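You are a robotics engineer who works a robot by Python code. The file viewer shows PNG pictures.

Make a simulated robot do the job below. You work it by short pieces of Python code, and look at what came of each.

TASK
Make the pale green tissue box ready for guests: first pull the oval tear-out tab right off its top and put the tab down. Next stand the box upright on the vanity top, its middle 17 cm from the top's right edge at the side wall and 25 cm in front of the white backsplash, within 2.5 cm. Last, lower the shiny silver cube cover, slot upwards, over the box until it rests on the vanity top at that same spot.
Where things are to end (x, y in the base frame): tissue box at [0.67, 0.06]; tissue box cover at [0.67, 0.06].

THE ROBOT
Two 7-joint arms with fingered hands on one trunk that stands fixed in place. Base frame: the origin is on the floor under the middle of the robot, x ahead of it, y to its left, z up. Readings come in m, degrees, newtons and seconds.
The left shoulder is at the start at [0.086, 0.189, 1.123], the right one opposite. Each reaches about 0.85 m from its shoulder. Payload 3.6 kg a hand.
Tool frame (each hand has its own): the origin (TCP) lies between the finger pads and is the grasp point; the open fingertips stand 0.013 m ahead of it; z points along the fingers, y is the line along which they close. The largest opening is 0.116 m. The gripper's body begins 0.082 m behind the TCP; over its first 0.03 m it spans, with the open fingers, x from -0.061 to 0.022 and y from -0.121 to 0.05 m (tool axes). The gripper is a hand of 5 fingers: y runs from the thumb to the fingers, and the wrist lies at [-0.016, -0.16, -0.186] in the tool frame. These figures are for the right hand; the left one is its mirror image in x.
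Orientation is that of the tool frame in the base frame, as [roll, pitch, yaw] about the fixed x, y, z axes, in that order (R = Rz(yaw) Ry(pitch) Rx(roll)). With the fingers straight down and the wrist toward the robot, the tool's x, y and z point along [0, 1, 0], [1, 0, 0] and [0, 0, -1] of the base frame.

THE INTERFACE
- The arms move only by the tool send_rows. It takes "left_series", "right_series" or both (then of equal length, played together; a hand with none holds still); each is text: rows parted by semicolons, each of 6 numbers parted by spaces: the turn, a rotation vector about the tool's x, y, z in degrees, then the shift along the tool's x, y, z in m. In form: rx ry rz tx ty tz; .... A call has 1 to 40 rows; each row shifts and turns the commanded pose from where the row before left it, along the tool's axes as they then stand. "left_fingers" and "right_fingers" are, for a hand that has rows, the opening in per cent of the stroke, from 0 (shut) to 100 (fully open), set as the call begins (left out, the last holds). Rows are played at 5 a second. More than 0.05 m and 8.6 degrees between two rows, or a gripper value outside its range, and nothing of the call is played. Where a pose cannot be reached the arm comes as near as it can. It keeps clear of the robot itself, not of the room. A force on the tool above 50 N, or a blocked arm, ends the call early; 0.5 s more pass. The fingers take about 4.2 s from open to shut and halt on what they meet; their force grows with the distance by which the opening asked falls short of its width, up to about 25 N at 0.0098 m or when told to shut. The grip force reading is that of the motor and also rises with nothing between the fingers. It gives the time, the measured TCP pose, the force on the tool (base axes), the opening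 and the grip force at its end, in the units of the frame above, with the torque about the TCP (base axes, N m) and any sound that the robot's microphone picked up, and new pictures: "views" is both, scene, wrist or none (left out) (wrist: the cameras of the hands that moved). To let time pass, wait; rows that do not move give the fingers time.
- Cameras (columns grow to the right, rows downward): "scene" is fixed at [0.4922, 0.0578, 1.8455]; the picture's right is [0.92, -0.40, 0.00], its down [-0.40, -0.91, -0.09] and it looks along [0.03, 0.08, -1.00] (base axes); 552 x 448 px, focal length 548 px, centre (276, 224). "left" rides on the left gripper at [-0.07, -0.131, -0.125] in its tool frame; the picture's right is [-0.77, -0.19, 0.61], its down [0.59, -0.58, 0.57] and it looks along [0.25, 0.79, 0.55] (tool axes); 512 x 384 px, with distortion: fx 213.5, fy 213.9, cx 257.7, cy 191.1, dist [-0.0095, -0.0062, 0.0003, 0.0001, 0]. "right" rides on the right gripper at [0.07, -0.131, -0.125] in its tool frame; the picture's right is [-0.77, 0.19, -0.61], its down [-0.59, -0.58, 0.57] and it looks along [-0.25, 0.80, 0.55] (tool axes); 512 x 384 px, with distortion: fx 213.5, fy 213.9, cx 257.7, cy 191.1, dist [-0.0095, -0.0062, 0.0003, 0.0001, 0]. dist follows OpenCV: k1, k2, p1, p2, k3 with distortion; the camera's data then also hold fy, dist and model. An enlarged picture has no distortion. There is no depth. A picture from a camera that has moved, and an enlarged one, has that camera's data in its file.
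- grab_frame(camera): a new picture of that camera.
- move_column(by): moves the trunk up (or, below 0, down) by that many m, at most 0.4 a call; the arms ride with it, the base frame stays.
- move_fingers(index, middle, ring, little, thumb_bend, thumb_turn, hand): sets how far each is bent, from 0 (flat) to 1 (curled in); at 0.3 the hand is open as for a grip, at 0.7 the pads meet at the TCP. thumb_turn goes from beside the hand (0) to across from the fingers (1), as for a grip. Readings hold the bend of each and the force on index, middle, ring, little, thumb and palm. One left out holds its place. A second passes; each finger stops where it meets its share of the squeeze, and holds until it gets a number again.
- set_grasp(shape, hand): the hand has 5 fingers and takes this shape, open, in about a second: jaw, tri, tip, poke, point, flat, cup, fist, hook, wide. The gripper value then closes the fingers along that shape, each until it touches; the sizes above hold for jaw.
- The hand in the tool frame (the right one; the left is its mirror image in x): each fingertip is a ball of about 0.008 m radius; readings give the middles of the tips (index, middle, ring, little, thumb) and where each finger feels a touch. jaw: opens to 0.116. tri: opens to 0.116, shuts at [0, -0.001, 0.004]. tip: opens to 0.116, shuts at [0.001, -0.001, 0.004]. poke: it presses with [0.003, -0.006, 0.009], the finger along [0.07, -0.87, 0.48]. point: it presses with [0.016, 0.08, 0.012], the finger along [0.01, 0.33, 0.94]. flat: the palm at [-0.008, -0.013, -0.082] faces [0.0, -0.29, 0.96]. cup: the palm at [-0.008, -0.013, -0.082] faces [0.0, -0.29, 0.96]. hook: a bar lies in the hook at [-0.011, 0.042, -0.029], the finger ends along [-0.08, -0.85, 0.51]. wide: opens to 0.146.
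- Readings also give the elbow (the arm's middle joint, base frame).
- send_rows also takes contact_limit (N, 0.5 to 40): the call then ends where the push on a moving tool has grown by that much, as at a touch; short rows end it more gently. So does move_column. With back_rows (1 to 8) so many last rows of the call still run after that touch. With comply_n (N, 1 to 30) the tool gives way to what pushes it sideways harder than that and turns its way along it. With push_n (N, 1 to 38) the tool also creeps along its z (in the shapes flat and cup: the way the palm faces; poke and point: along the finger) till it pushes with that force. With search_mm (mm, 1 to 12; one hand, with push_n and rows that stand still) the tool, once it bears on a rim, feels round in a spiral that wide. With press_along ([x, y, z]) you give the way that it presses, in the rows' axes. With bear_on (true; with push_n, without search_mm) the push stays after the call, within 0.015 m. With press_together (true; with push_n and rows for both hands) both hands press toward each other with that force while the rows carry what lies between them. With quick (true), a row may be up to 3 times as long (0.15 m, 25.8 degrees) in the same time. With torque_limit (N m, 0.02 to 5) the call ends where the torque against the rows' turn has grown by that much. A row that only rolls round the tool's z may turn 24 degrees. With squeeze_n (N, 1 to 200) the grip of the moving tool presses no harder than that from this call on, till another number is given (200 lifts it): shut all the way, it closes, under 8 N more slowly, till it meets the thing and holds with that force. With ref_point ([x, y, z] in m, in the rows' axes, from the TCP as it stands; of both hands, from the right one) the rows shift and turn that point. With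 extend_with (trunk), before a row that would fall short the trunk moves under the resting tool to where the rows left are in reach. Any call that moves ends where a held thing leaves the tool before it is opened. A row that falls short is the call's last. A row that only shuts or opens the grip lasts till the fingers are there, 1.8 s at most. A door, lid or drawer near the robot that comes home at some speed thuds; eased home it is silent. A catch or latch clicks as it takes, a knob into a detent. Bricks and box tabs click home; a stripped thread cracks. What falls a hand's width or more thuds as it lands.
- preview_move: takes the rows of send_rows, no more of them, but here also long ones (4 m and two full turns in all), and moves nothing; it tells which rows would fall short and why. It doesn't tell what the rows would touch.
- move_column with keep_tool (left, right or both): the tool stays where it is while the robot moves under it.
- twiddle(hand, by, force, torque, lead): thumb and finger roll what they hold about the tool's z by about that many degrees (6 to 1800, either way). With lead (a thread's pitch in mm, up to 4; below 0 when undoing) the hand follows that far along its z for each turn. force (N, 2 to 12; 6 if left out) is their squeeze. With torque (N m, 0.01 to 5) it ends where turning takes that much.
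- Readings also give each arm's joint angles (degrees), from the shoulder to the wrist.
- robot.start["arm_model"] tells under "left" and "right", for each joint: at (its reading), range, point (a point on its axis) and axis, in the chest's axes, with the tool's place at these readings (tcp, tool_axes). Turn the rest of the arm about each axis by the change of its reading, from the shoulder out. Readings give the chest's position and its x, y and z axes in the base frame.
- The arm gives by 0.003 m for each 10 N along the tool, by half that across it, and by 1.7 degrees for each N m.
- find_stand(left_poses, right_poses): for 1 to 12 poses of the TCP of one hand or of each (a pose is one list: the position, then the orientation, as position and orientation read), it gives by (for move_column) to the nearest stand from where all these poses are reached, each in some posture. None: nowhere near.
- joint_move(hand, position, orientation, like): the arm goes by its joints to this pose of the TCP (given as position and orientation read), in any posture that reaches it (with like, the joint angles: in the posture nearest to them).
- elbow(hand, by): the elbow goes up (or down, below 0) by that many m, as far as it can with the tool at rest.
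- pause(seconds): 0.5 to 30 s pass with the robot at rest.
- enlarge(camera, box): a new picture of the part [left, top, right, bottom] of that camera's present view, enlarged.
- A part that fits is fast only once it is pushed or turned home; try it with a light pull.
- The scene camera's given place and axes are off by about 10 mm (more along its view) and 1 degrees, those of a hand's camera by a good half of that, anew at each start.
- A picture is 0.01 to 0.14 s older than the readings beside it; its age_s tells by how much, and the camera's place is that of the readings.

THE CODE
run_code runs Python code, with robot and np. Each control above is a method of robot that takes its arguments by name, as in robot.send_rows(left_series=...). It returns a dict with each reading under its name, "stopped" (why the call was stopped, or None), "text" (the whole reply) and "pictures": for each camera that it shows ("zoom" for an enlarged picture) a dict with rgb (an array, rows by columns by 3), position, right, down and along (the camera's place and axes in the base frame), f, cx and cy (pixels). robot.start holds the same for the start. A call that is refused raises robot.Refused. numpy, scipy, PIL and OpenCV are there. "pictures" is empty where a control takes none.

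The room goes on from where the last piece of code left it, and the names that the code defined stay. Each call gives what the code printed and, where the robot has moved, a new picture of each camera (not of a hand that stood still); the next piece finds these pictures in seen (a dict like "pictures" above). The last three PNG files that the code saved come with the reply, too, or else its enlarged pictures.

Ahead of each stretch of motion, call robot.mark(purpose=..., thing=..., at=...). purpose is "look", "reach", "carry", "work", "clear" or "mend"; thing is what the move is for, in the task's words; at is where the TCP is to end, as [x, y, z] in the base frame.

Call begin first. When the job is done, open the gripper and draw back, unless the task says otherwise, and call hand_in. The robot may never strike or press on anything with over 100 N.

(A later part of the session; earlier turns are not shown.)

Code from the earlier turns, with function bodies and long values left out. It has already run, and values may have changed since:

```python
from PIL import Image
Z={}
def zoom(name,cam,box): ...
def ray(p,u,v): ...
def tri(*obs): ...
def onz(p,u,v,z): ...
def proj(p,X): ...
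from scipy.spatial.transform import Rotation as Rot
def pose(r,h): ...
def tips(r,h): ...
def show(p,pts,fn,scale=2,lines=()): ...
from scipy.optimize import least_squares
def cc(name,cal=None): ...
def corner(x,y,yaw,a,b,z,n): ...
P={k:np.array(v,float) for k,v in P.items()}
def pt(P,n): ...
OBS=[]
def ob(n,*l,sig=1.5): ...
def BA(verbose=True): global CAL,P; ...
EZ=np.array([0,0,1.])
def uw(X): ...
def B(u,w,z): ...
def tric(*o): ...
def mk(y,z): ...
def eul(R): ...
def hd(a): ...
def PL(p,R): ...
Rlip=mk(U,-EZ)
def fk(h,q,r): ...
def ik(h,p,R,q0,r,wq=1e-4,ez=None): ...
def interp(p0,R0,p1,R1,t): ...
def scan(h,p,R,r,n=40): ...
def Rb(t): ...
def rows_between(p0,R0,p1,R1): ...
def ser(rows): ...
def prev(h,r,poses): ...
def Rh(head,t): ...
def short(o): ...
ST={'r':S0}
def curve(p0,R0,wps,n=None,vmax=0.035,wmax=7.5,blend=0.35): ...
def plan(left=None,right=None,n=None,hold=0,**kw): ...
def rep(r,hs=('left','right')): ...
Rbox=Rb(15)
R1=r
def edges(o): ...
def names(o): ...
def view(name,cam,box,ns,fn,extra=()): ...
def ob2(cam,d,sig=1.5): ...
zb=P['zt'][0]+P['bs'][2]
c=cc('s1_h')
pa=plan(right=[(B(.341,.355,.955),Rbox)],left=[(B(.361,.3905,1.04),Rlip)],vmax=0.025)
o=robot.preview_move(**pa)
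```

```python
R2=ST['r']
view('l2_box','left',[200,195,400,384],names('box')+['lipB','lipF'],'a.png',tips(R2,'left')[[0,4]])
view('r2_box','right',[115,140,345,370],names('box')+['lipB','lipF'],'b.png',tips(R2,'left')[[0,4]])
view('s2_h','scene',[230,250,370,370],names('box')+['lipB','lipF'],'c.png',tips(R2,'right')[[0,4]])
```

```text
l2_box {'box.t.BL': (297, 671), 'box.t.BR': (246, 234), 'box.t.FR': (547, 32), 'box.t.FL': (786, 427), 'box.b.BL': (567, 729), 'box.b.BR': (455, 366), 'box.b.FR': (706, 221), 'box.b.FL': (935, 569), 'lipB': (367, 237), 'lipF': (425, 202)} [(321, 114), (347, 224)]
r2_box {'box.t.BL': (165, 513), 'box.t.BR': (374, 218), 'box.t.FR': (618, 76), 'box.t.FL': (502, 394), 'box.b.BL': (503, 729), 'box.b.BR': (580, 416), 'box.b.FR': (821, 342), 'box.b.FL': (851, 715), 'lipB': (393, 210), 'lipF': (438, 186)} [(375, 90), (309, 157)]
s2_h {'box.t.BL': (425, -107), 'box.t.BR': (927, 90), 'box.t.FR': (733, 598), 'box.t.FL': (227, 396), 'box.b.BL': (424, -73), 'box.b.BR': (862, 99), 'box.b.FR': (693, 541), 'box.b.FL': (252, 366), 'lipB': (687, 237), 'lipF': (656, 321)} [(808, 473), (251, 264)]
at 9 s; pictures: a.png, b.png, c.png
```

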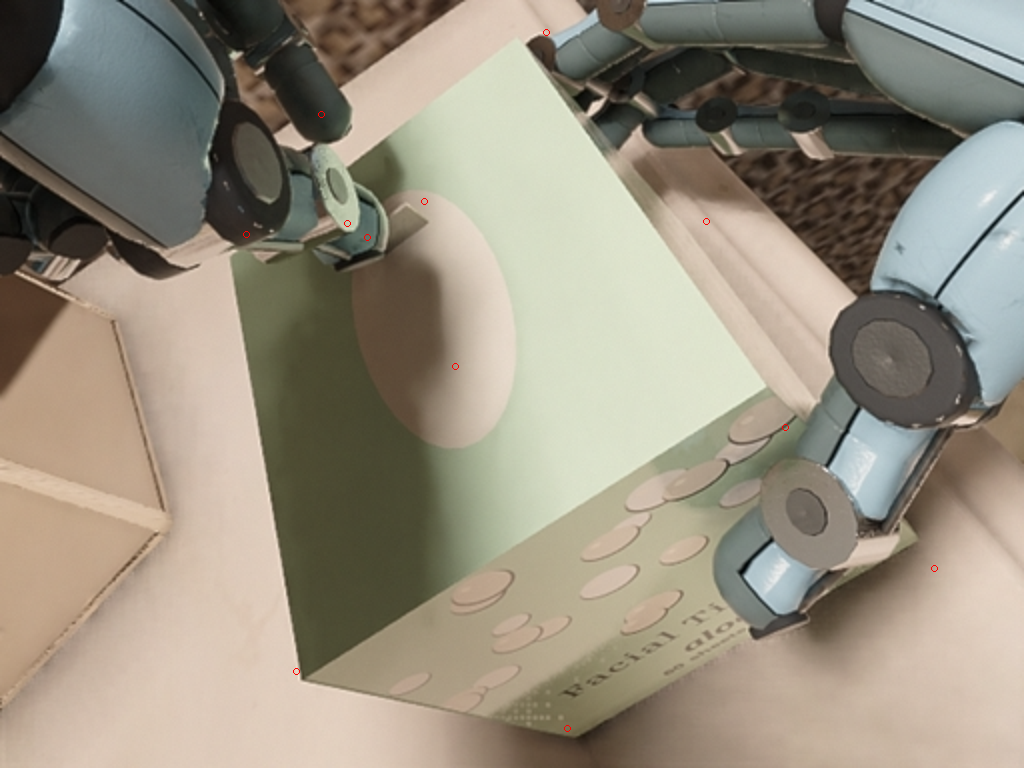

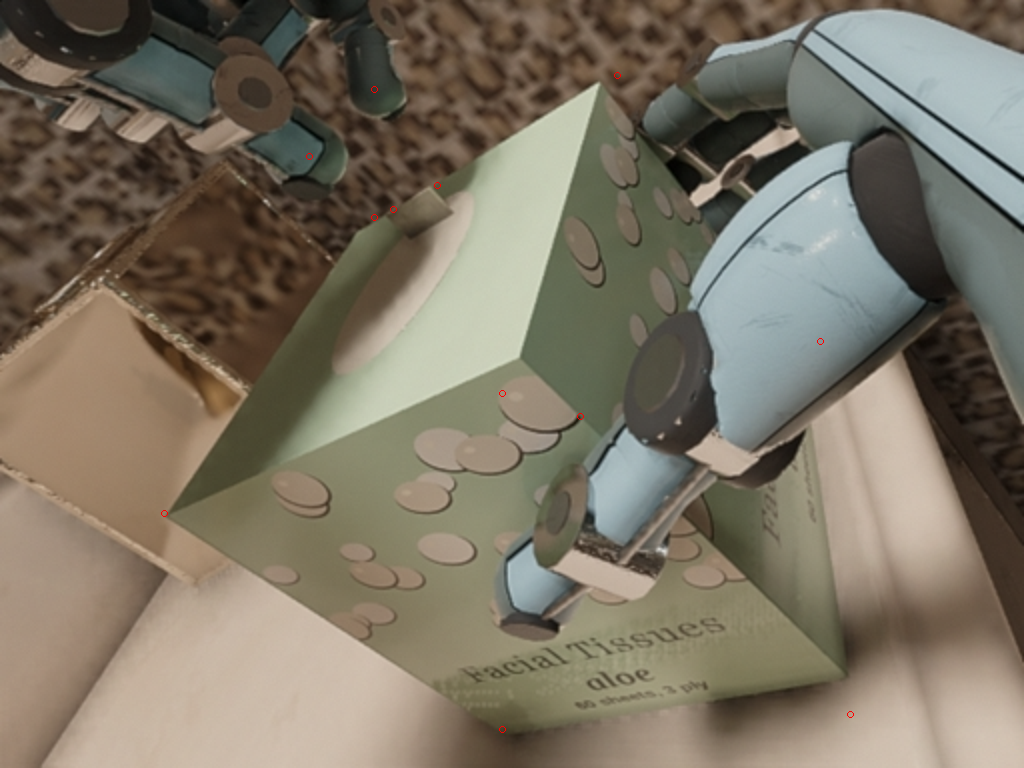

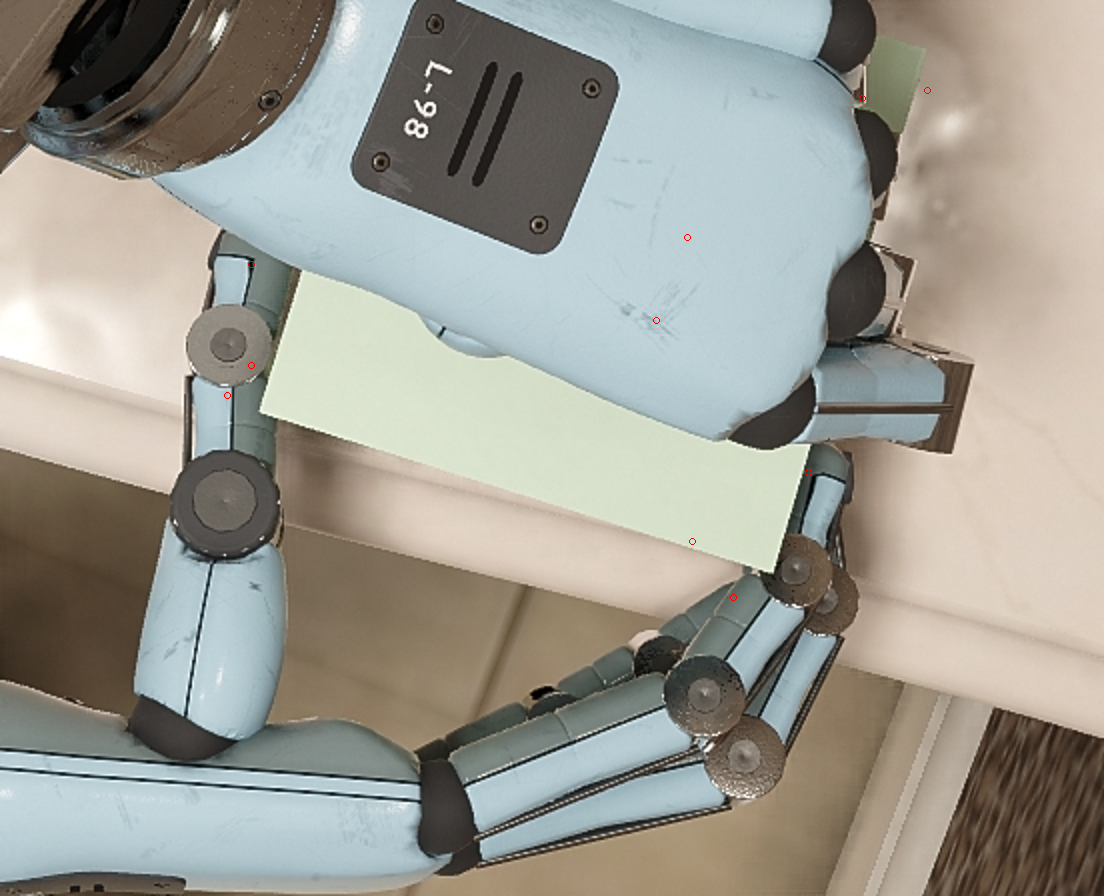

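```python
P['box2']=P['box']+[0,0,.08]
ob2('l2_box',{'box2.t.BL':(302,679),'box2.t.FR':(519,39),'box2.t.FL':(766,386),'box2.b.BL':(575,737),'box2.b.FL':(918,540)})
ob2('r2_box',{'box2.t.BL':(167,514),'box2.t.BR':(354,235),'box2.t.FR':(600,82),'box2.t.FL':(521,358),'box2.b.BL':(508,735),'box2.b.FL':(847,677)})
ob2('s2_h',{'box2.t.BR':(925,49),'box2.t.FR':(772,573),'box2.t.FL':(259,412)})
BA()
def R2d(a):return Rot.from_euler('z',a).as_matrix()
lip=(P['lipB']+P['lipF'])/2
lip2=np.r_[P['box2'][:2],0]+R2d(P['box2'][2]-P['box'][2])@(lip-np.r_[P['box'][:2],0]);print(lip2,uw(lip2),np.degrees(P['box2'][2]))
X,e=tric(('l2_box',407/2,201/2),('r2_box',431/2,187/2));print('lipF top',uw(X),e)
X,e=tric(('l2_box',428/2,221/2),('r2_box',453/2,214/2));print('lipF foot',uw(X),e)
X,e=tric(('l2_box',323/2,116/2),('r2_box',380/2,93/2));print('index',uw(X),e,uw(tips(R2,'left')[0]))
```

```text
zt [0.8713] +- [0.0013]
box [ 0.517   0.0349 -0.7855] +- [0.0006 0.0004 0.0023]
bs [0.1112 0.1115 0.1244] +- [0.0004 0.0004 0.0009]
cov [ 0.7959  0.1676 -0.4716] +- [0.0014 0.0006 0.0042]
cs [0.1282 0.1284 0.1625] +- [0.0008 0.0008 0.0009]
lipB [0.5376 0.0273 1.0071] +- [0.0008 0.0006 0.0016]
lipF [0.5251 0.0143 1.0064] +- [0.0008 0.0007 0.0017]
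drain [0.4405 0.2915 0.7252] +- [0.0014 0.002  0.0093]
s [-0.0009 -0.0101  0.0014 -0.0014 -0.0056  0.0014] +- [0.003  0.0037 0.0018 0.0028 0.0025 0.0016]
l [ 0.0052  0.0063 -0.0146  0.0018 -0.0038 -0.007 ] +- [0.0022 0.0023 0.0017 0.0009 0.0009 0.0008]
r [ 0.0025  0.0082  0.0086 -0.0002 -0.0047  0.0044] +- [0.0017 0.0018 0.0018 0.0008 0.0007 0.0007]
box2 [ 0.5211  0.0357 -0.7046] +- [0.0007 0.0004 0.0035]
res box.b.FR r_box [-2.9719  0.2568]
res lipF r_box [ 0.3028 -4.1377]
res box2.t.BL r2_box [-1.5722  2.8988]
res box2.t.BR r2_box [ 2.1235 -2.2811]
[0.5365 0.0228 1.0068] [0.3632 0.3955 1.0068] -40.36778108877157
lipF top [0.3641 0.3861 1.0062] [0.0002 0.0002]
lipF foot [0.3633 0.3864 0.9961] [0.0002 0.0002]
index [0.3795 0.3895 1.0331] [0.0002 0.0002] [0.3786 0.3892 1.0351]
at 9 s; pictures: none, as the robot has not moved
```

```python
Rl2=mk(hd(-40.4),-EZ)
robot.mark(purpose='reach',thing='oval tear-out tab',at=[0.5365,0.0228,1.009])
r=rep(robot.send_rows(**plan(left=[([0.5365,0.0228,1.016],Rl2)],vmax=0.012)),['left'])
p,R=pose(r,'left');d=rows_between(p,R,np.array([0.5365,0.0228,1.007]),Rl2)
r=rep(robot.send_rows(left_series=ser([d/8]*8),contact_limit=1.5))
print(r['left_fingertips'])
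view('r3','right',[160,150,260,240],[],'a.png',tips(r,'left')[[0,4]])
view('l3','left',[210,190,320,290],[],'b.png',tips(r,'left')[[0,4]])
```

```text
t 10.8 stopped: None
left [0.5362 0.0225 1.0163] uw [0.3632 0.3951 1.0163] [180.0, -0.1, 49.6] F [0.3, -0.6, -0.1] T [0.01, 0.0, 0.01] w 0.0164 gf 0.1 ff [0.0, 0.0, 0.0, 0.0, 0.1, 0.0] q [66.7, 51.0, -29.0, 119.6, 64.2, -80.1, 29.3] elb [0.3328, 0.3681, 1.0524]
  * right_touch [[0.011, 0.058, -0.0162], [-0.0101, 0.0575, 0.005], [-0.0279, 0.058, -0.0017], None, [0.0019, -0.0507, -0.0237]]
  * left joints allow a turn about the tool's z of [90.0, -140.0]
chest [0.0461, -0.0005, 1.1154]
t 12.7 stopped: stopped in row 7 (left hand): the force on the tool changed by as much as was asked; the commanded pose now lies on the row's line, as far along as the tool got
left [0.537  0.0233 1.0106] uw [0.3632 0.3962 1.0106] [-179.8, -0.1, 49.4] F [-0.4, 0.6, 0.4] T [0.02, 0.04, -0.02] w 0.0164 gf 0.0 ff [0.0, 0.0, 0.0, 0.0, 0.8, 0.0] q [65.9, 51.0, -29.2, 119.6, 63.7, -79.5, 28.9] elb [0.3294, 0.37, 1.0484]
right [0.4933 0.0088 0.9564] uw [0.3426 0.355  0.9564] [177.9, -75.1, 47.0] F [-0.7, 0.6, 1.5] T [-0.03, -0.08, -0.04] w 0.1145 gf 15.9 ff [6.9, 2.4, 5.5, 0.1, 13.7, 0.1] q [27.8, 16.3, -53.5, 135.0, -47.6, -91.4, 130.3] elb [0.1962, -0.2449, 0.8296]
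  * left_touch [None, None, None, None, [-0.0038, -0.0217, 0.0135]]
  * right_touch [[0.011, 0.0585, -0.0161], [-0.0098, 0.0574, 0.0044], [-0.0276, 0.0564, -0.0009], None, [0.0016, -0.0512, -0.0234]]
  * left joints allow a turn about the tool's z of [90.0, -140.0]
  * stopped in row 7 (left hand) the force on the tool changed by as much as was asked; the commanded pose now lies on the row's line, as far along as the tool got
chest [0.046, -0.0004, 1.1154]
[[0.0, 0.0175, 0.0049], [0.0086, -0.0206, -0.0409], [0.0251, -0.0273, -0.0515], [0.0368, -0.0297, -0.0594], [-0.0001, -0.018, 0.0019]]
r3 {} [(464, 361), (332, 524)]
l3 {} [(410, 272), (444, 480)]
at 13 s; pictures: scene, left, a.png, b.png
```

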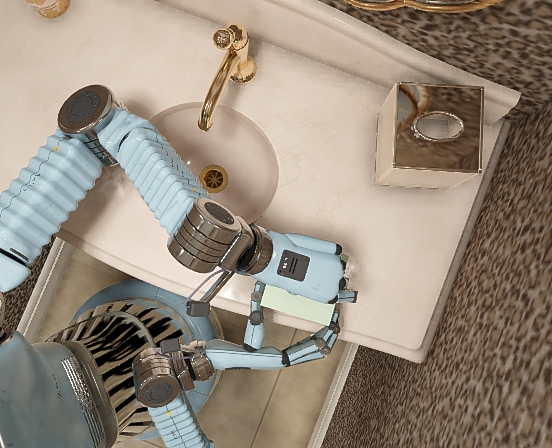

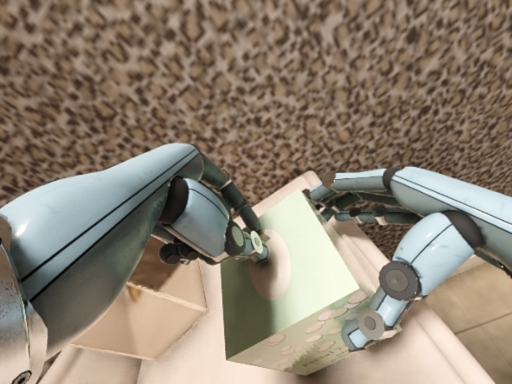

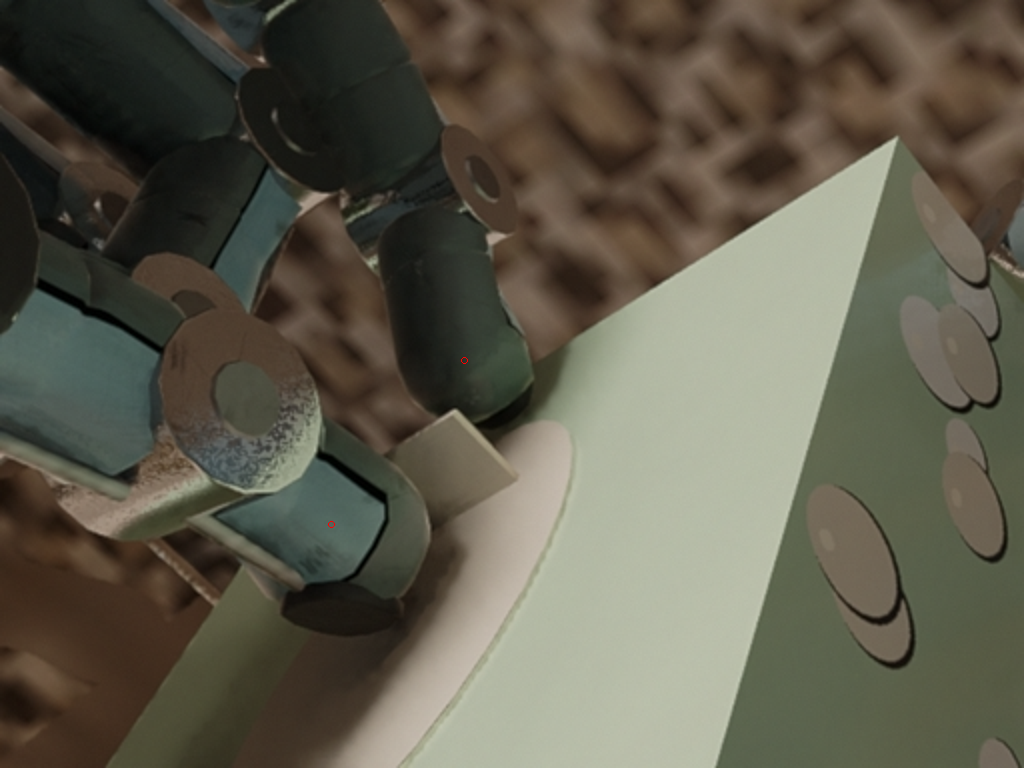

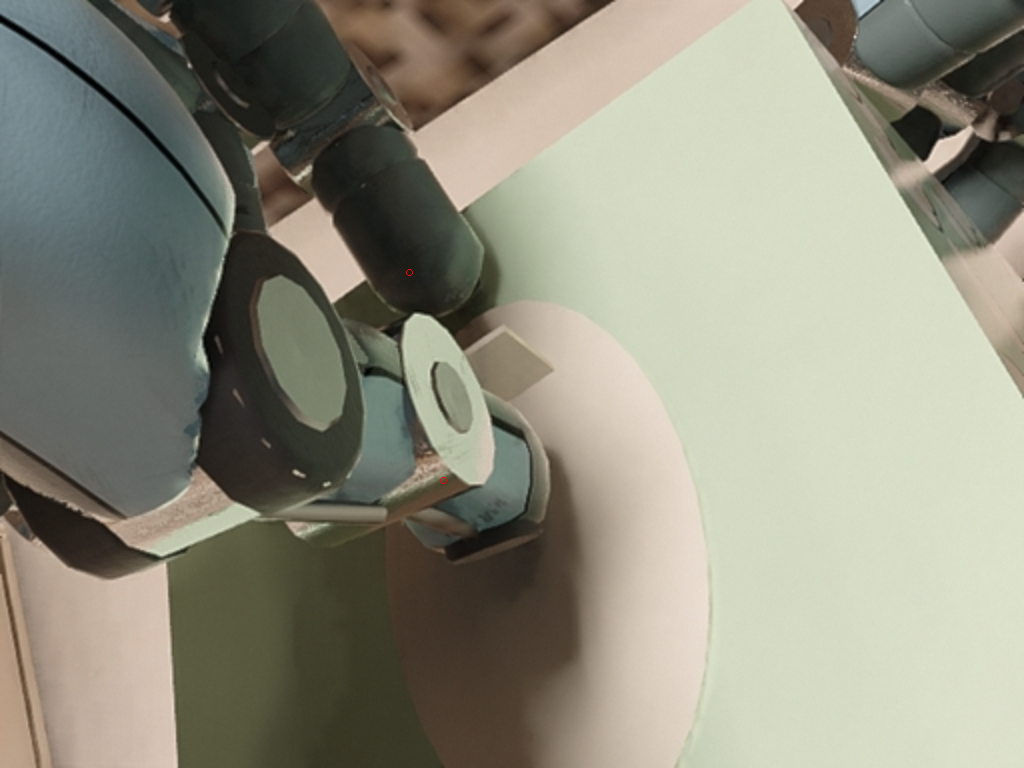

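```python
X,e=tric(('l3',503/2,326/2),('r3',456/2,409/2));print('lipF top',uw(X),e)
X,e=tric(('l3',554/2,369/2),('r3',519/2,477/2));print('lipF foot',uw(X),e)
print([uw(t) for t in tips(ST['r'],'left')[[0,4]]])
r=rep(robot.send_rows(left_series=ser([[0,0,0,0,0,0.001],[0]*6,[0]*6]),left_fingers=0,squeeze_n=25))
print(r['left_fingertips'])
view('r4','right',[160,150,260,240],[],'a.png',tips(r,'left')[[0,4]])
view('l4','left',[210,190,320,290],[],'b.png',tips(r,'left')[[0,4]])
```

```text
lipF top [0.3606 0.3843 1.008 ] [0.0009 0.0009]
lipF foot [0.36   0.3842 0.9977] [0.0008 0.0008]
[array([0.3807, 0.3975, 1.0056]), array([0.3453, 0.3947, 1.0088])]
t 13.7 stopped: None
left [0.5365 0.0237 1.0111] uw [0.3626 0.3961 1.0111] [-179.9, -0.1, 49.4] F [1.0, 0.6, 1.7] T [0.01, -0.01, 0.05] w 0.0066 gf 0.1 ff [1.6, 0.0, 0.1, 0.0, 1.2, 0.0] q [65.9, 51.1, -29.1, 119.8, 63.7, -79.5, 28.9] elb [0.3325, 0.3724, 1.0472]
right [0.4933 0.0088 0.9564] uw [0.3426 0.355  0.9564] [177.9, -75.1, 47.0] F [-0.5, -0.3, 1.3] T [0.01, -0.05, -0.06] w 0.1145 gf 15.7 ff [7.0, 2.4, 5.5, 0.1, 13.7, 0.0] q [27.8, 16.3, -53.5, 135.0, -47.6, -91.4, 130.3] elb [0.1962, -0.2449, 0.8296]
  * left_mean force [-0.06, 0.73, 2.97]
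  * left_touch [[-0.0055, 0.0076, 0.0141], None, None, None, [-0.0043, -0.0212, 0.0137]]
  * right_mean force [0.43, -0.74, 1.72]
  * right_touch [[0.0112, 0.0582, -0.0165], [-0.0104, 0.0577, 0.0059], [-0.0286, 0.0572, 0.0003], None, [0.0026, -0.051, -0.0229]]
  * left joints allow a turn about the tool's z of [90.0, -140.0]
chest [0.046, -0.0003, 1.1155]
[[-0.0008, 0.0091, 0.0052], [0.0097, -0.0197, -0.0413], [0.0251, -0.0273, -0.0515], [0.0368, -0.0297, -0.0594], [-0.0016, -0.016, 0.0039]]
r4 {} [(443, 399), (357, 521)]
l4 {} [(427, 317), (462, 467)]
at 14 s; pictures: scene, left, a.png, b.png
```

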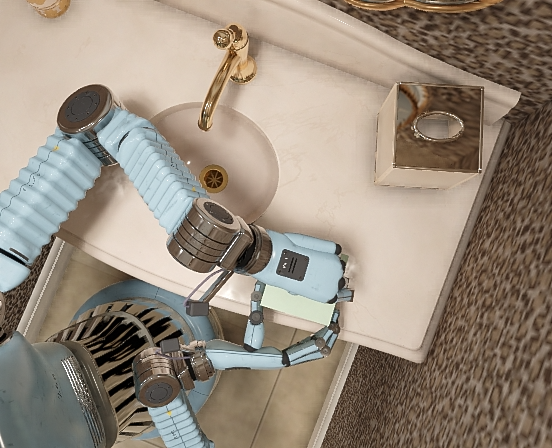

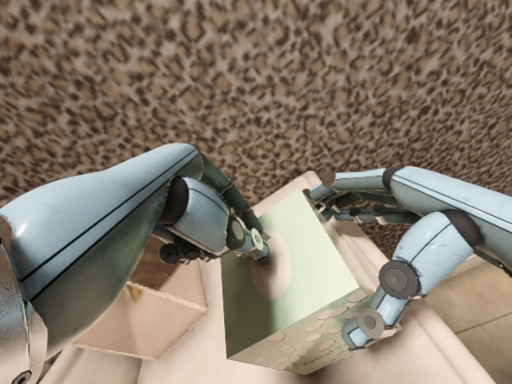

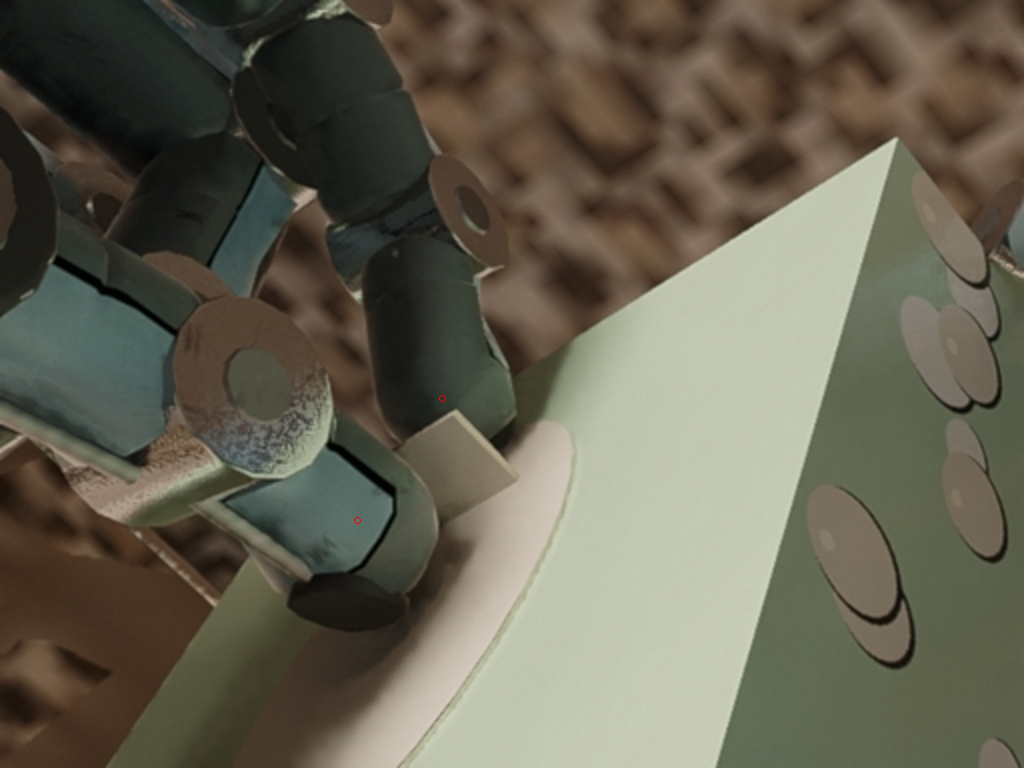

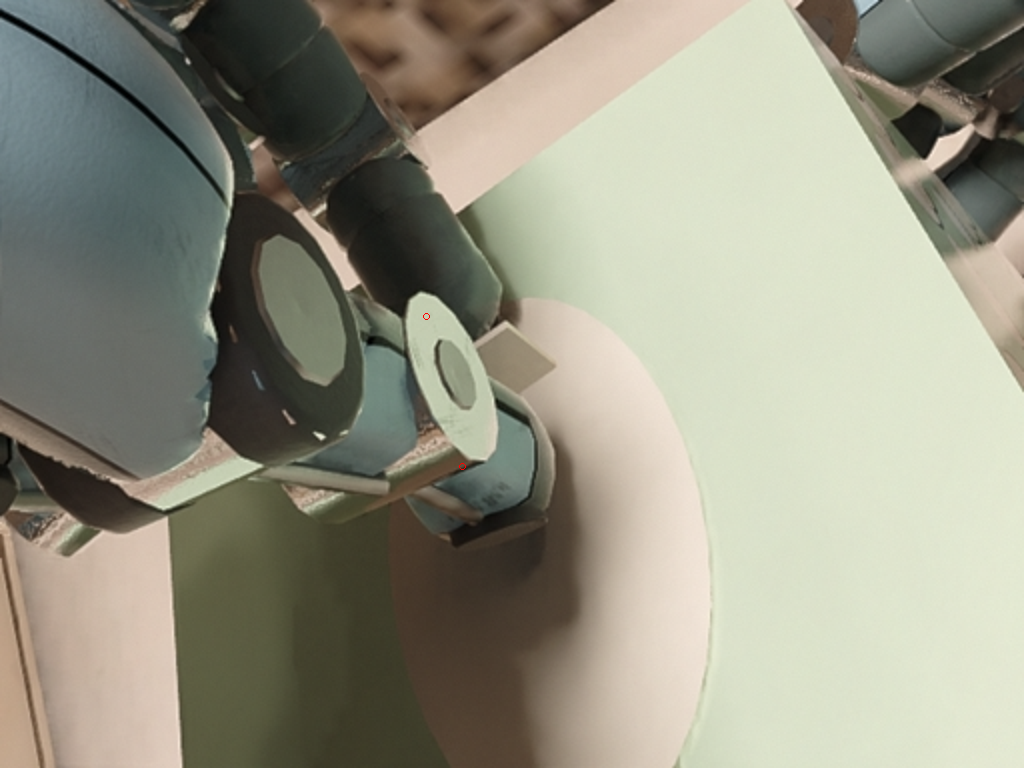

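```python
r=rep(robot.send_rows(left_series=ser([[0]*6]*4),left_fingers=0),['left'])
print(r['left_fingertips'],r['left_bend'])
```

```text
t 15.0 stopped: None
left [0.5369 0.0232 1.01  ] uw [0.3632 0.3961 1.01  ] [180.0, -0.2, 49.5] F [-0.1, 2.6, 0.3] T [0.04, -0.02, -0.01] w 0.0 gf 24.8 ff [20.4, 0.0, 0.0, 0.0, 21.6, 0.0] q [65.7, 51.1, -29.2, 119.9, 63.5, -79.5, 29.0] elb [0.33, 0.3694, 1.048]
  * left_mean force [-0.07, 1.5, 1.99]
  * left_touch [[-0.003, -0.0011, 0.004], None, None, None, [-0.0026, -0.0026, 0.0031]]
  * right_mean force [0.41, -1.17, 1.74]
  * right_touch [[0.0105, 0.0586, -0.0148], [-0.0099, 0.0559, 0.0041], [-0.0277, 0.0572, -0.0004], None, [0.0028, -0.0522, -0.0232]]
  * left joints allow a turn about the tool's z of [90.0, -140.0]
chest [0.046, -0.0002, 1.1155]
[[-0.0034, 0.0027, 0.0036], [0.0103, -0.0164, -0.0439], [0.0261, -0.0276, -0.0607], [0.0372, -0.0278, -0.069], [-0.0017, -0.0079, 0.003]] [0.72, 0.93, 1.0, 1.0, 0.7, 1.0]
at 15 s; pictures: scene, left
```

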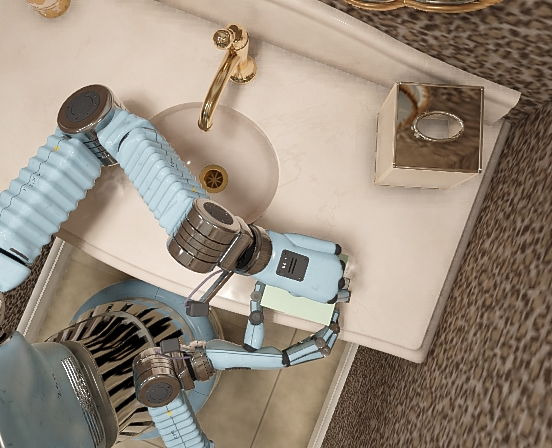

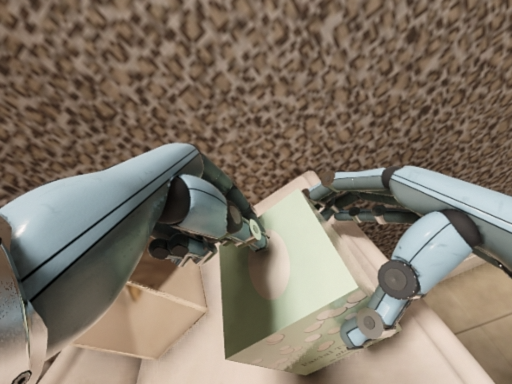

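```python
view('r4','right',[160,150,260,240],[],'a.png',tips(r,'left')[[0,4]])
view('l4','left',[210,190,320,290],[],'b.png',tips(r,'left')[[0,4]])
```

```text
r4 {} [(439, 415), (391, 474)]
l4 {} [(453, 336), (455, 408)]
at 15 s; pictures: a.png, b.png
```

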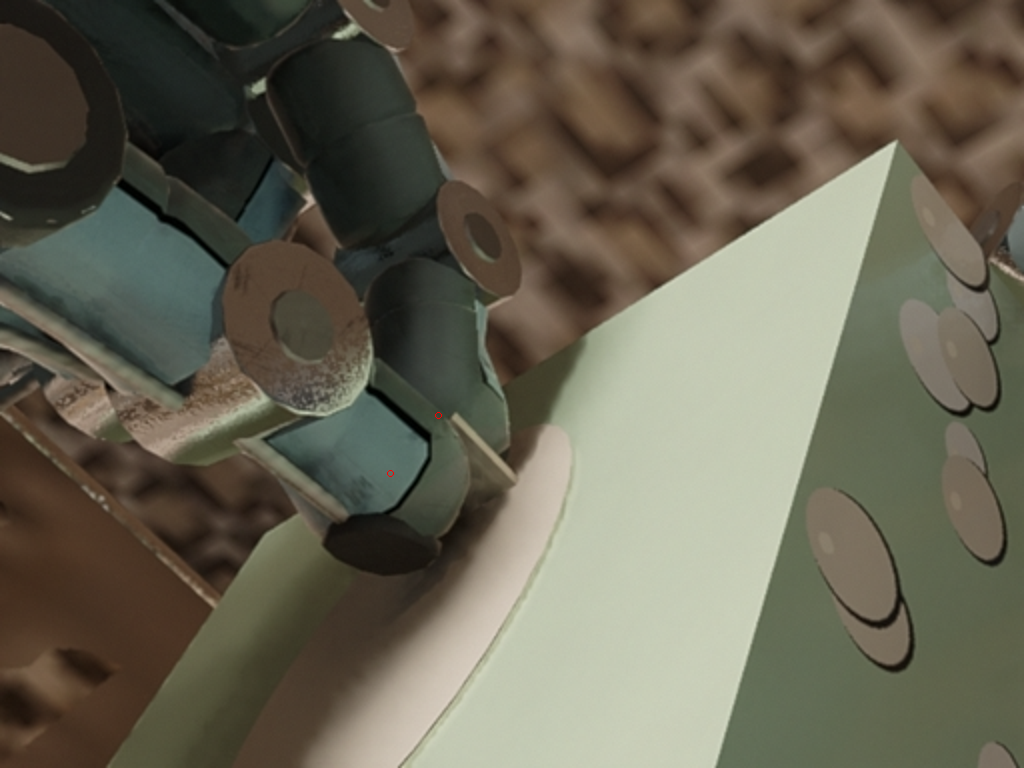

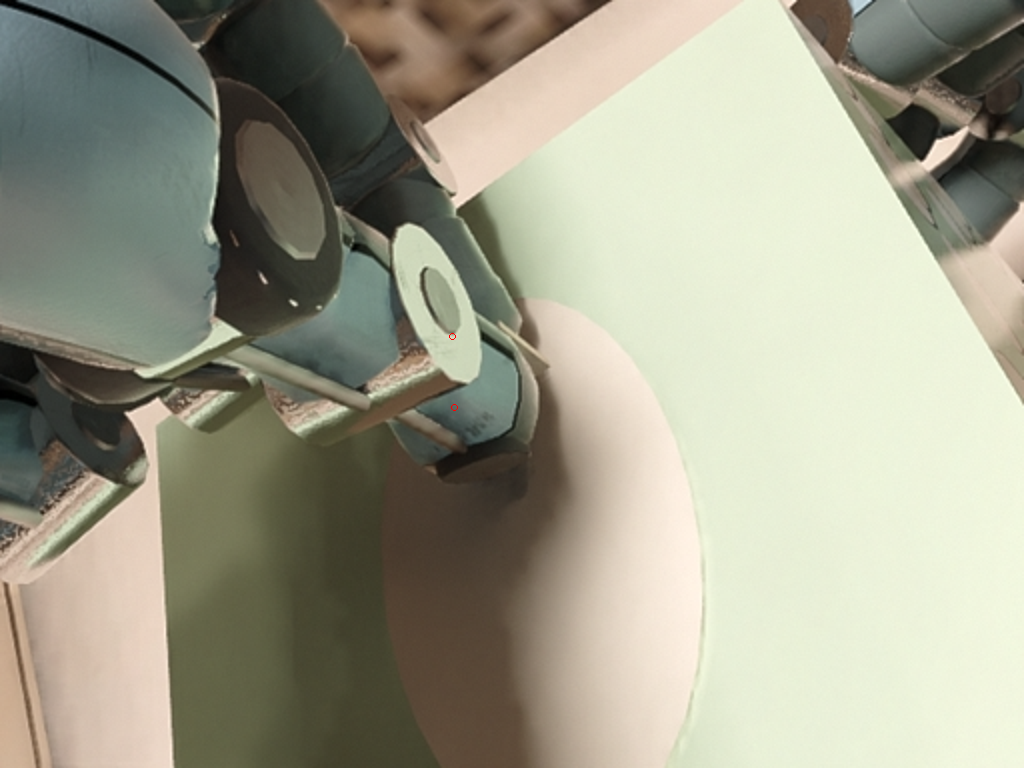

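```python
robot.mark(purpose='work',thing='oval tear-out tab',at=[0.515,0.041,1.07])
r=rep(robot.send_rows(left_series=ser([[0,0,0,0,-0.0004,-0.0025]]*6),contact_limit=16))
print(r['left_fingertips'],r['left_bend'])
view('r5','right',[115,140,345,370],names('box2'),'a.png',tips(r,'left')[[0,4]])
view('l5','left',[210,190,340,320],[],'b.png',tips(r,'left')[[0,4]])
```

```text
t 16.7 stopped: None
left [0.5355 0.0243 1.0244] uw [0.3615 0.3958 1.0244] [180.0, -0.2, 49.4] F [-0.7, 0.6, 0.3] T [-0.01, -0.01, 0.04] w 0.0 gf 24.9 ff [0.0, 0.0, 0.0, 0.0, 0.0, 0.0] q [67.5, 51.5, -28.2, 119.6, 65.5, -80.8, 29.3] elb [0.3342, 0.3671, 1.0575]
right [0.4934 0.0093 0.9565] uw [0.3423 0.3555 0.9565] [177.1, -75.0, 47.8] F [-0.7, 1.7, 2.7] T [-0.04, -0.1, 0.0] w 0.1132 gf 16.4 ff [6.2, 2.7, 5.2, 0.1, 14.1, 0.0] q [27.8, 16.4, -53.5, 135.0, -47.7, -91.3, 130.3] elb [0.1928, -0.2468, 0.8289]
  * right_touch [[0.0094, 0.0554, 0.0051], [-0.0092, 0.0559, 0.0045], [-0.0283, 0.0554, 0.0004], None, [0.0033, -0.0518, -0.0235]]
  * left joints allow a turn about the tool's z of [90.0, -140.0]
  * heard pop
chest [0.046, -0.0002, 1.1155]
[[-0.0024, 0.0049, 0.0053], [0.0103, -0.0179, -0.0431], [0.0267, -0.0251, -0.0595], [0.0374, -0.0278, -0.0666], [-0.002, -0.0074, 0.0031]] [0.7, 0.93, 0.99, 1.0, 0.7, 1.0]
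r5 {'box2.t.BL': (167, 522), 'box2.t.BR': (361, 234), 'box2.t.FR': (603, 83), 'box2.t.FL': (524, 361), 'box2.b.BL': (506, 741), 'box2.b.BR': (567, 430), 'box2.b.FR': (801, 339), 'box2.b.FL': (854, 683)} [(389, 164), (365, 183)]
l5 {} [(410, 249), (414, 302)]
at 17 s; pictures: scene, left, a.png, b.png
```

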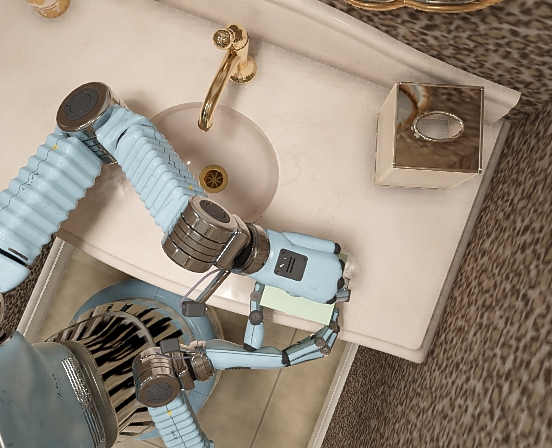

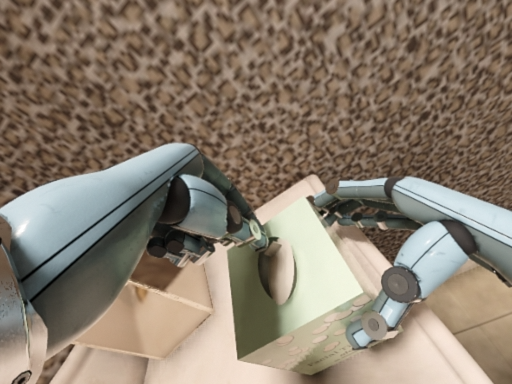

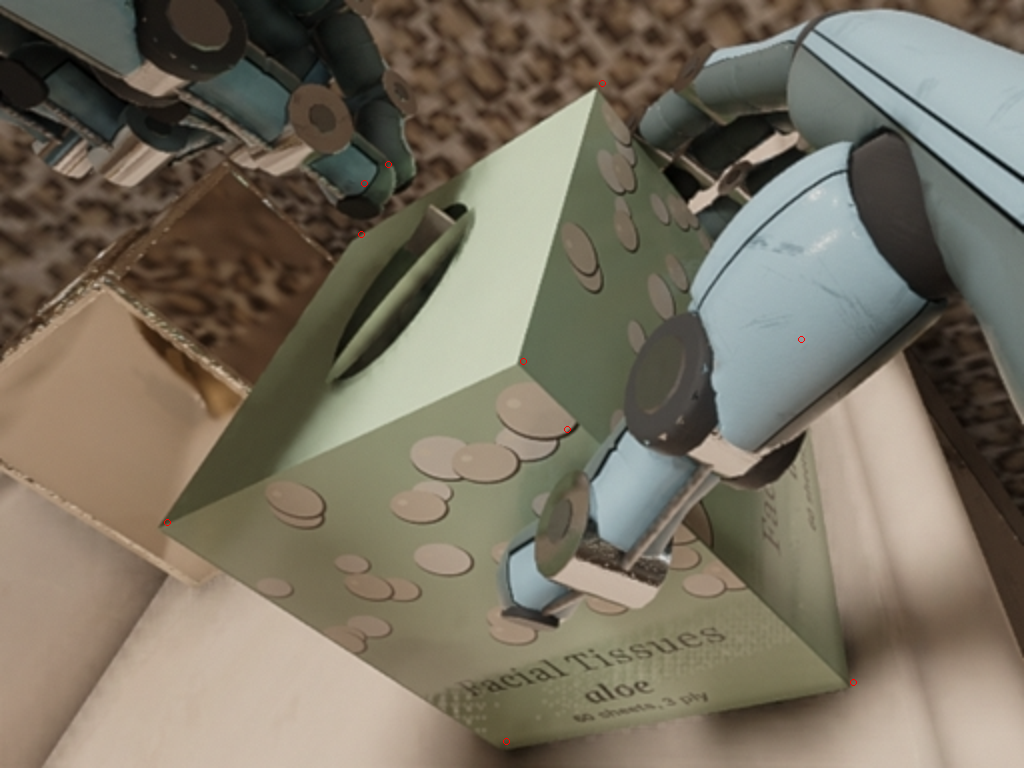

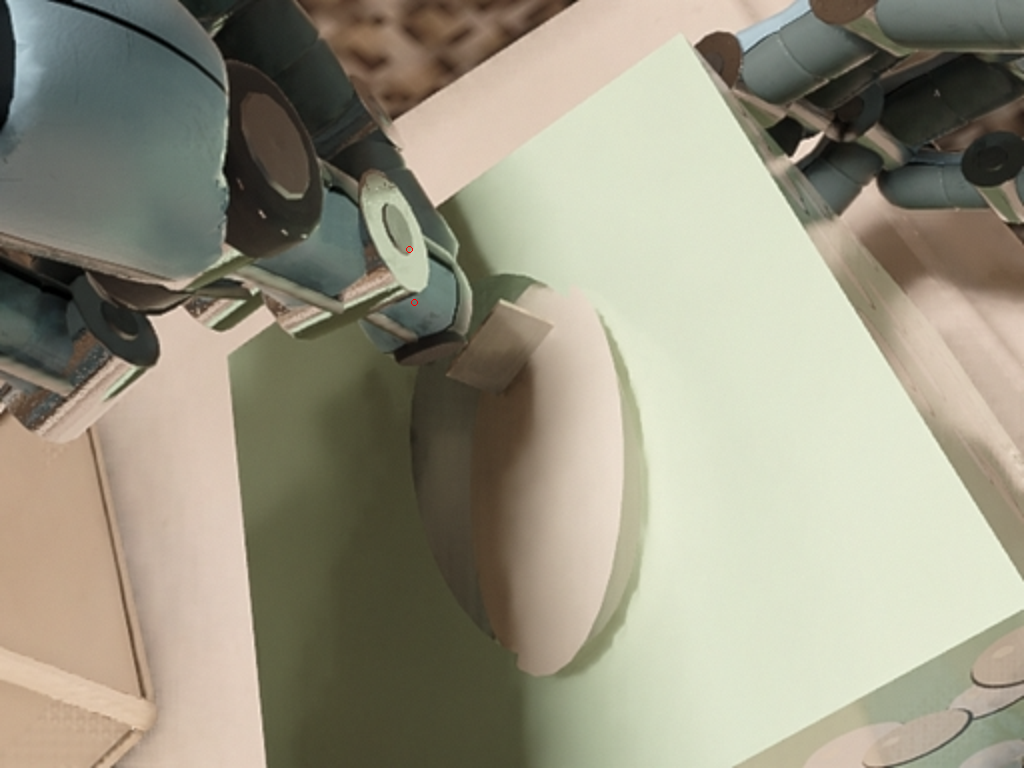

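```python
R5=ST['r']
view('r5t','right',[160,185,225,265],[],'a.png')
view('l5t','left',[240,228,315,308],[],'b.png')
view('l5b','left',[200,185,400,384],[],'c.png')
def bright(name,fn,g=0.6,scale=2):
    a=(255*(Z[name]['rgb']/255.)**g).astype('uint8');im=Image.fromarray(a);im.resize((im.width*scale,im.height*scale),Image.BICUBIC).save(fn)
bright('r5t','a.png');bright('l5t','b.png',0.8)
```

```text
r5t {} []
l5t {} []
l5b {} []
at 17 s; pictures: c.png, a.png, b.png
```

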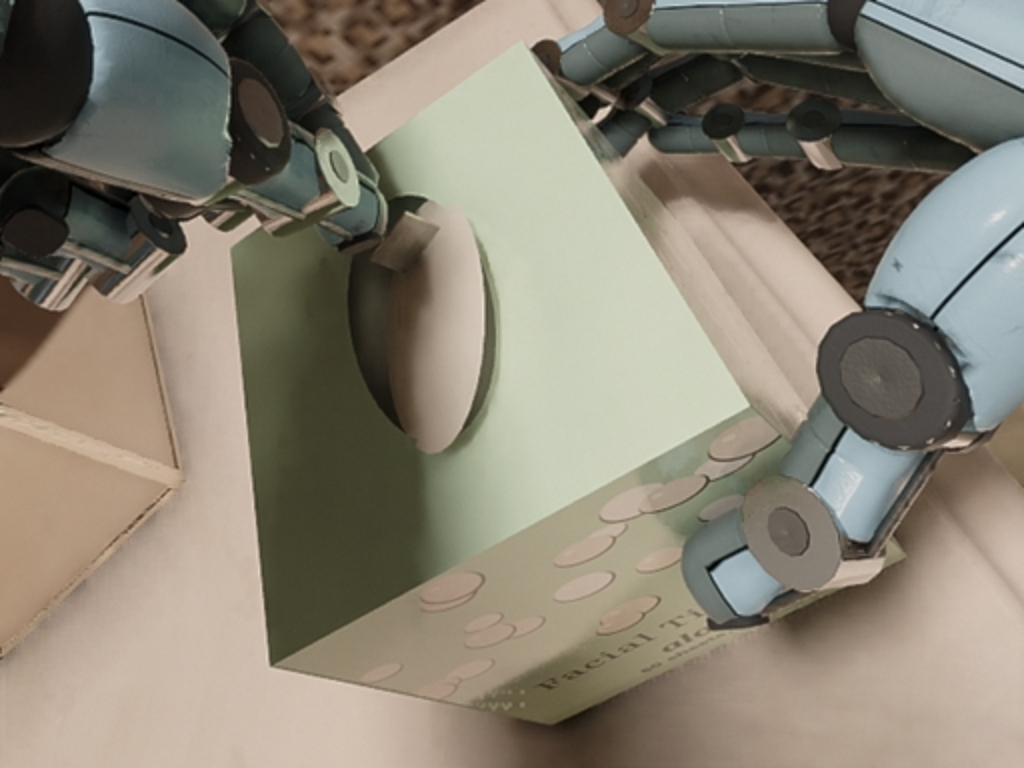

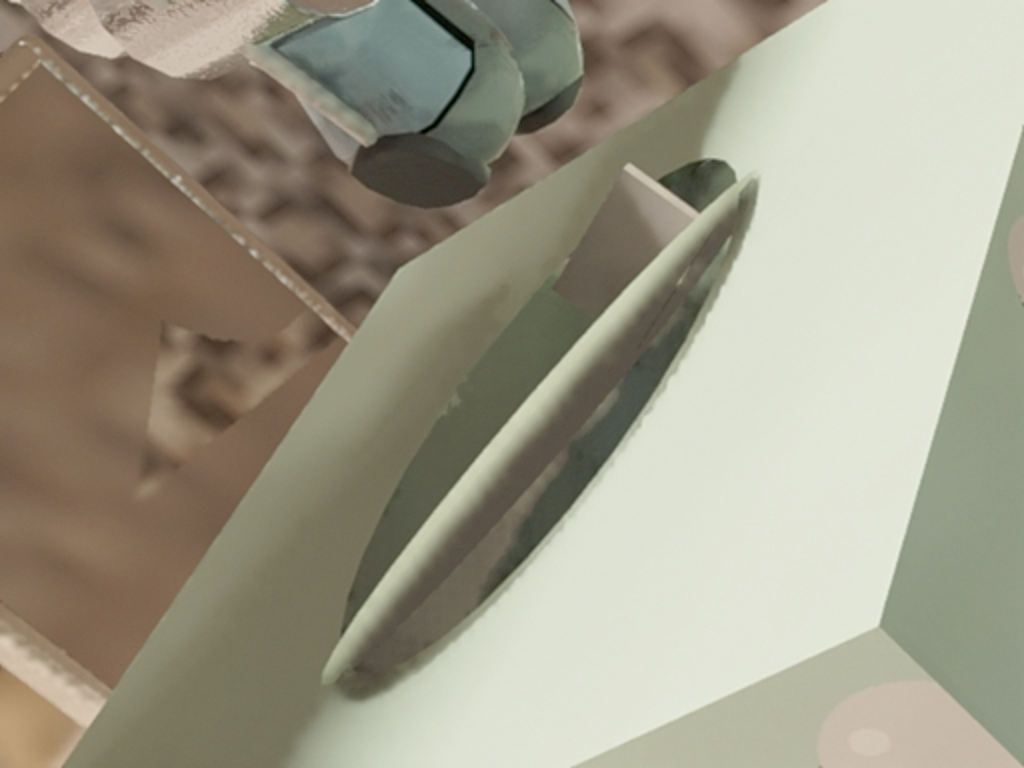

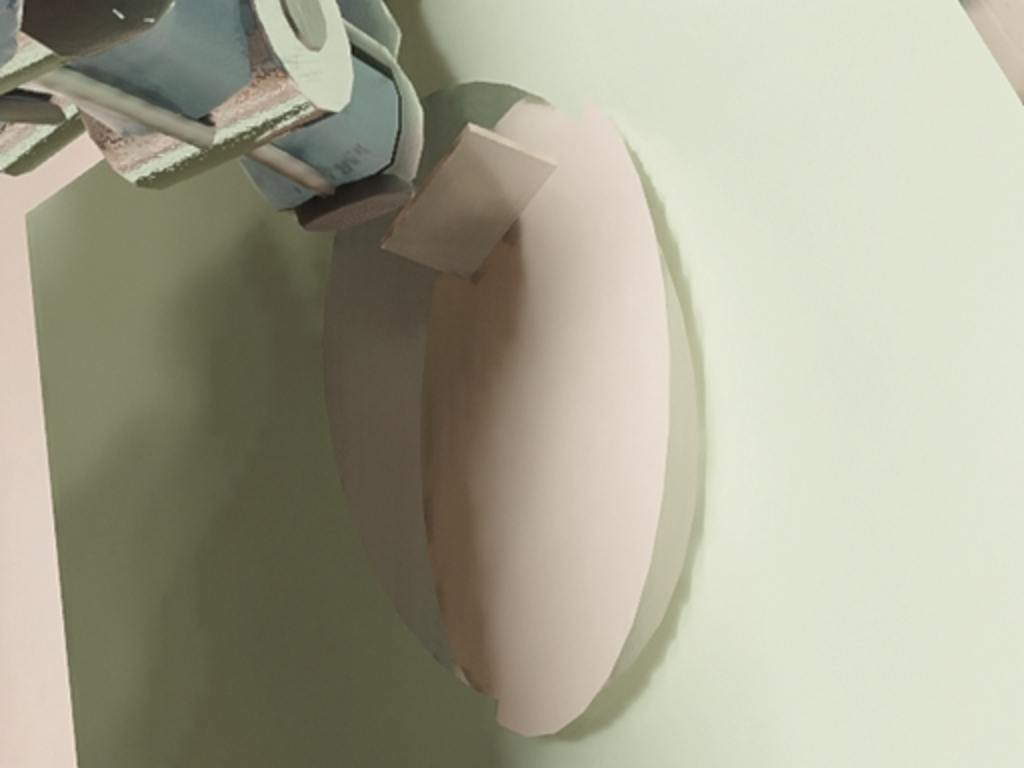

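```python
P['box3']=P['box2'].copy()
ob2('l5b',{'box3.t.BL':(271,665),'box3.t.BR':(231,250),'box3.t.FR':(522,41),'box3.t.FL':(750,405),'box3.b.BL':(553,725),'box3.b.FL':(905,553)})
ob2('r5',{'box3.t.BL':(159,524),'box3.t.BR':(353,237),'box3.t.FR':(596,89),'box3.t.FL':(517,364),'box3.b.BL':(502,748),'box3.b.FL':(848,686)})
BA(False);print(P['box3'],np.degrees(P['box3'][2]),P['zt'],P['bs'])
ztop=P['zt'][0]+P['bs'][2]
def loc(X,o='box3'):return R2d(-P[o][2])@(X-np.r_[P[o][:2],ztop])
def glob(x,o='box3'):return R2d(P[o][2])@np.array(x,float)+np.r_[P[o][:2],ztop]
for n,a,b in (('topF',(467,127),(624,170)),('topB',(381,246),(553,287)),('BR',(26,213),(398,268)),('endL',(535,736),(327,684))):
    X,e=tric(('l5t',a[0]/2,a[1]/2),('r5t',b[0]/2,b[1]/2));print(n,loc(X),e)
cl,cr=cc('l5t'),cc('r5t')
outl=[(600,108),(640,180),(665,290),(669,380),(662,500),(640,610),(600,695),(560,730),(520,735),(450,650),(430,560),(421,430),(430,300),(500,122)]
outr=[(755,174),(715,198),(660,258),(590,328),(500,418),(420,522),(360,610),(325,678)]
tt=np.linspace(0,2*np.pi,720)
def tabpts(x,pts):return np.array([glob(x[:3]+Rot.from_rotvec(x[3:6]).apply(p)) for p in pts])
def projn(c,X):
    d=X-c['position'];z=d@c['along'];return np.c_[c['cx']+c['f']*(d@c['right'])/z,c['cy']+c['f']*(d@c['down'])/z]
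def f(x):
    h,wd,lx=x[6:9]
    L=tabpts(x,[[lx,-wd,h],[lx,wd,h],[lx,-wd,0],[lx,wd,0]])
    r=[(projn(cl,L)*2-[(467,127),(381,246),(555,167),(470,277)]).ravel(),(projn(cr,L[:2])*2-[(624,170),(553,287)]).ravel()]
    E=(R2d(P['box3'][2])@(x[:3]+Rot.from_rotvec(x[3:6]).apply(np.c_[.035*np.cos(tt),.0215*np.sin(tt),0*tt])).T).T+np.r_[P['box3'][:2],ztop]
    for c,ol in ((cl,outl),(cr,outr)):
        e=projn(c,E)*2
        for o in ol:
            i=np.argmin(np.linalg.norm(e[:-1]-o,axis=1));t=e[i+1]-e[i];t/=np.linalg.norm(t);dd=o-e[i];r.append([t[0]*dd[1]-t[1]*dd[0]])
    return np.concatenate(r)
s=least_squares(f,[0,0,0,-.4,0,0,.011,.009,.0195],x_scale=[.001]*3+[.03]*3+[.001]*3);TAB=s.x;print(s.x,np.degrees(s.x[3:6]),s.fun.round(0))
for p in ([.035,0,0],[-.035,0,0],[0,.0215,0],[0,-.0215,0],[TAB[8],-TAB[7],TAB[6]],[TAB[8],TAB[7],TAB[6]],[TAB[8],-TAB[7],0],[TAB[8],TAB[7],0]):print(p,loc(tabpts(TAB,[p])[0]))
```

```text
[ 0.5211  0.0374 -0.6932] -39.71568657280894 [0.8713] [0.111  0.1115 0.1245]
topF [ 0.0181 -0.0084  0.0079] [0.0003 0.0003]
topB [0.0172 0.0078 0.0015] [0.0001 0.0001]
BR [0.053  0.0546 0.0007] [0.0003 0.0003]
endL [-0.0358  0.0054  0.0027] [0. 0.]
[-0.0037 -0.0031 -0.0011 -0.3998  0.222  -0.0053  0.0108  0.0087  0.02  ] [-22.904   12.7183  -0.3024] [-4.  3. -1. -0. -1.  0. -1.  4.  2. -2.  4.  0. -1. -2. -1. -3. -1.  2.  3. -0. -1.  1. -2. -1.  3.  1.  4. -1.  5.  2. -6. -3.  0.  2.]
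[0.035, 0, 0] [ 0.0304 -0.0048 -0.0086]
[-0.035, 0, 0] [-0.0379 -0.0014  0.0064]
[0, 0.0215, 0] [-0.0046  0.0167 -0.0094]
[0, -0.0215, 0] [-0.0029 -0.0229  0.0072]
[np.float64(0.02004887200731886), np.float64(-0.008747663379275057), np.float64(0.010814905255147167)] [ 0.0185 -0.008   0.0077]
[np.float64(0.02004887200731886), np.float64(0.008747663379275057), np.float64(0.010814905255147167)] [0.0178 0.0081 0.0009]
[np.float64(0.02004887200731886), np.float64(-0.008747663379275057), 0] [ 0.0162 -0.0121 -0.002 ]
[np.float64(0.02004887200731886), np.float64(0.008747663379275057), 0] [ 0.0155  0.004  -0.0088]
at 17 s; pictures: none, as the robot has not moved
```

```python
def avgzoom(name,cam,box,n=4):
    a=[zoom(name,cam,box)['rgb'].astype(float) for i in range(n)];Z[name]['rgb']=np.mean(a,0).astype('uint8')
def stretch(name,fn,lo,hi,scale=2):
    a=(255*np.clip((Z[name]['rgb'].astype(float)-lo)/(hi-lo),0,1)**0.8).astype('uint8');im=Image.fromarray(a);im.resize((im.width*scale,im.height*scale),Image.BICUBIC).save(fn)
avgzoom('r5u','right',[165,196,215,258]);stretch('r5u','a.png',10,150)
avgzoom('l5u','left',[252,232,304,272]);stretch('l5u','b.png',40,240)
avgzoom('l5v','left',[252,270,304,310]);stretch('l5v','c.png',40,240)
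for uv in ((580,118),(590,101),(497,700),(497,722),(475,83),(325,330),(700,440)):print(uv,loc(onz(cl,uv[0]/2,uv[1]/2,ztop)))
```

```text
(580, 118) [ 0.0179 -0.0174  0.    ]
(590, 101) [ 0.019  -0.0191  0.    ]
(497, 700) [-0.03    0.0093  0.    ]
(497, 722) [-0.0317  0.0099  0.    ]
(475, 83) [ 0.0299 -0.0078  0.    ]
(325, 330) [0.0134 0.0174 0.    ]
(700, 440) [-0.0193 -0.0167  0.    ]
at 17 s; pictures: a.png, b.png, c.png
```

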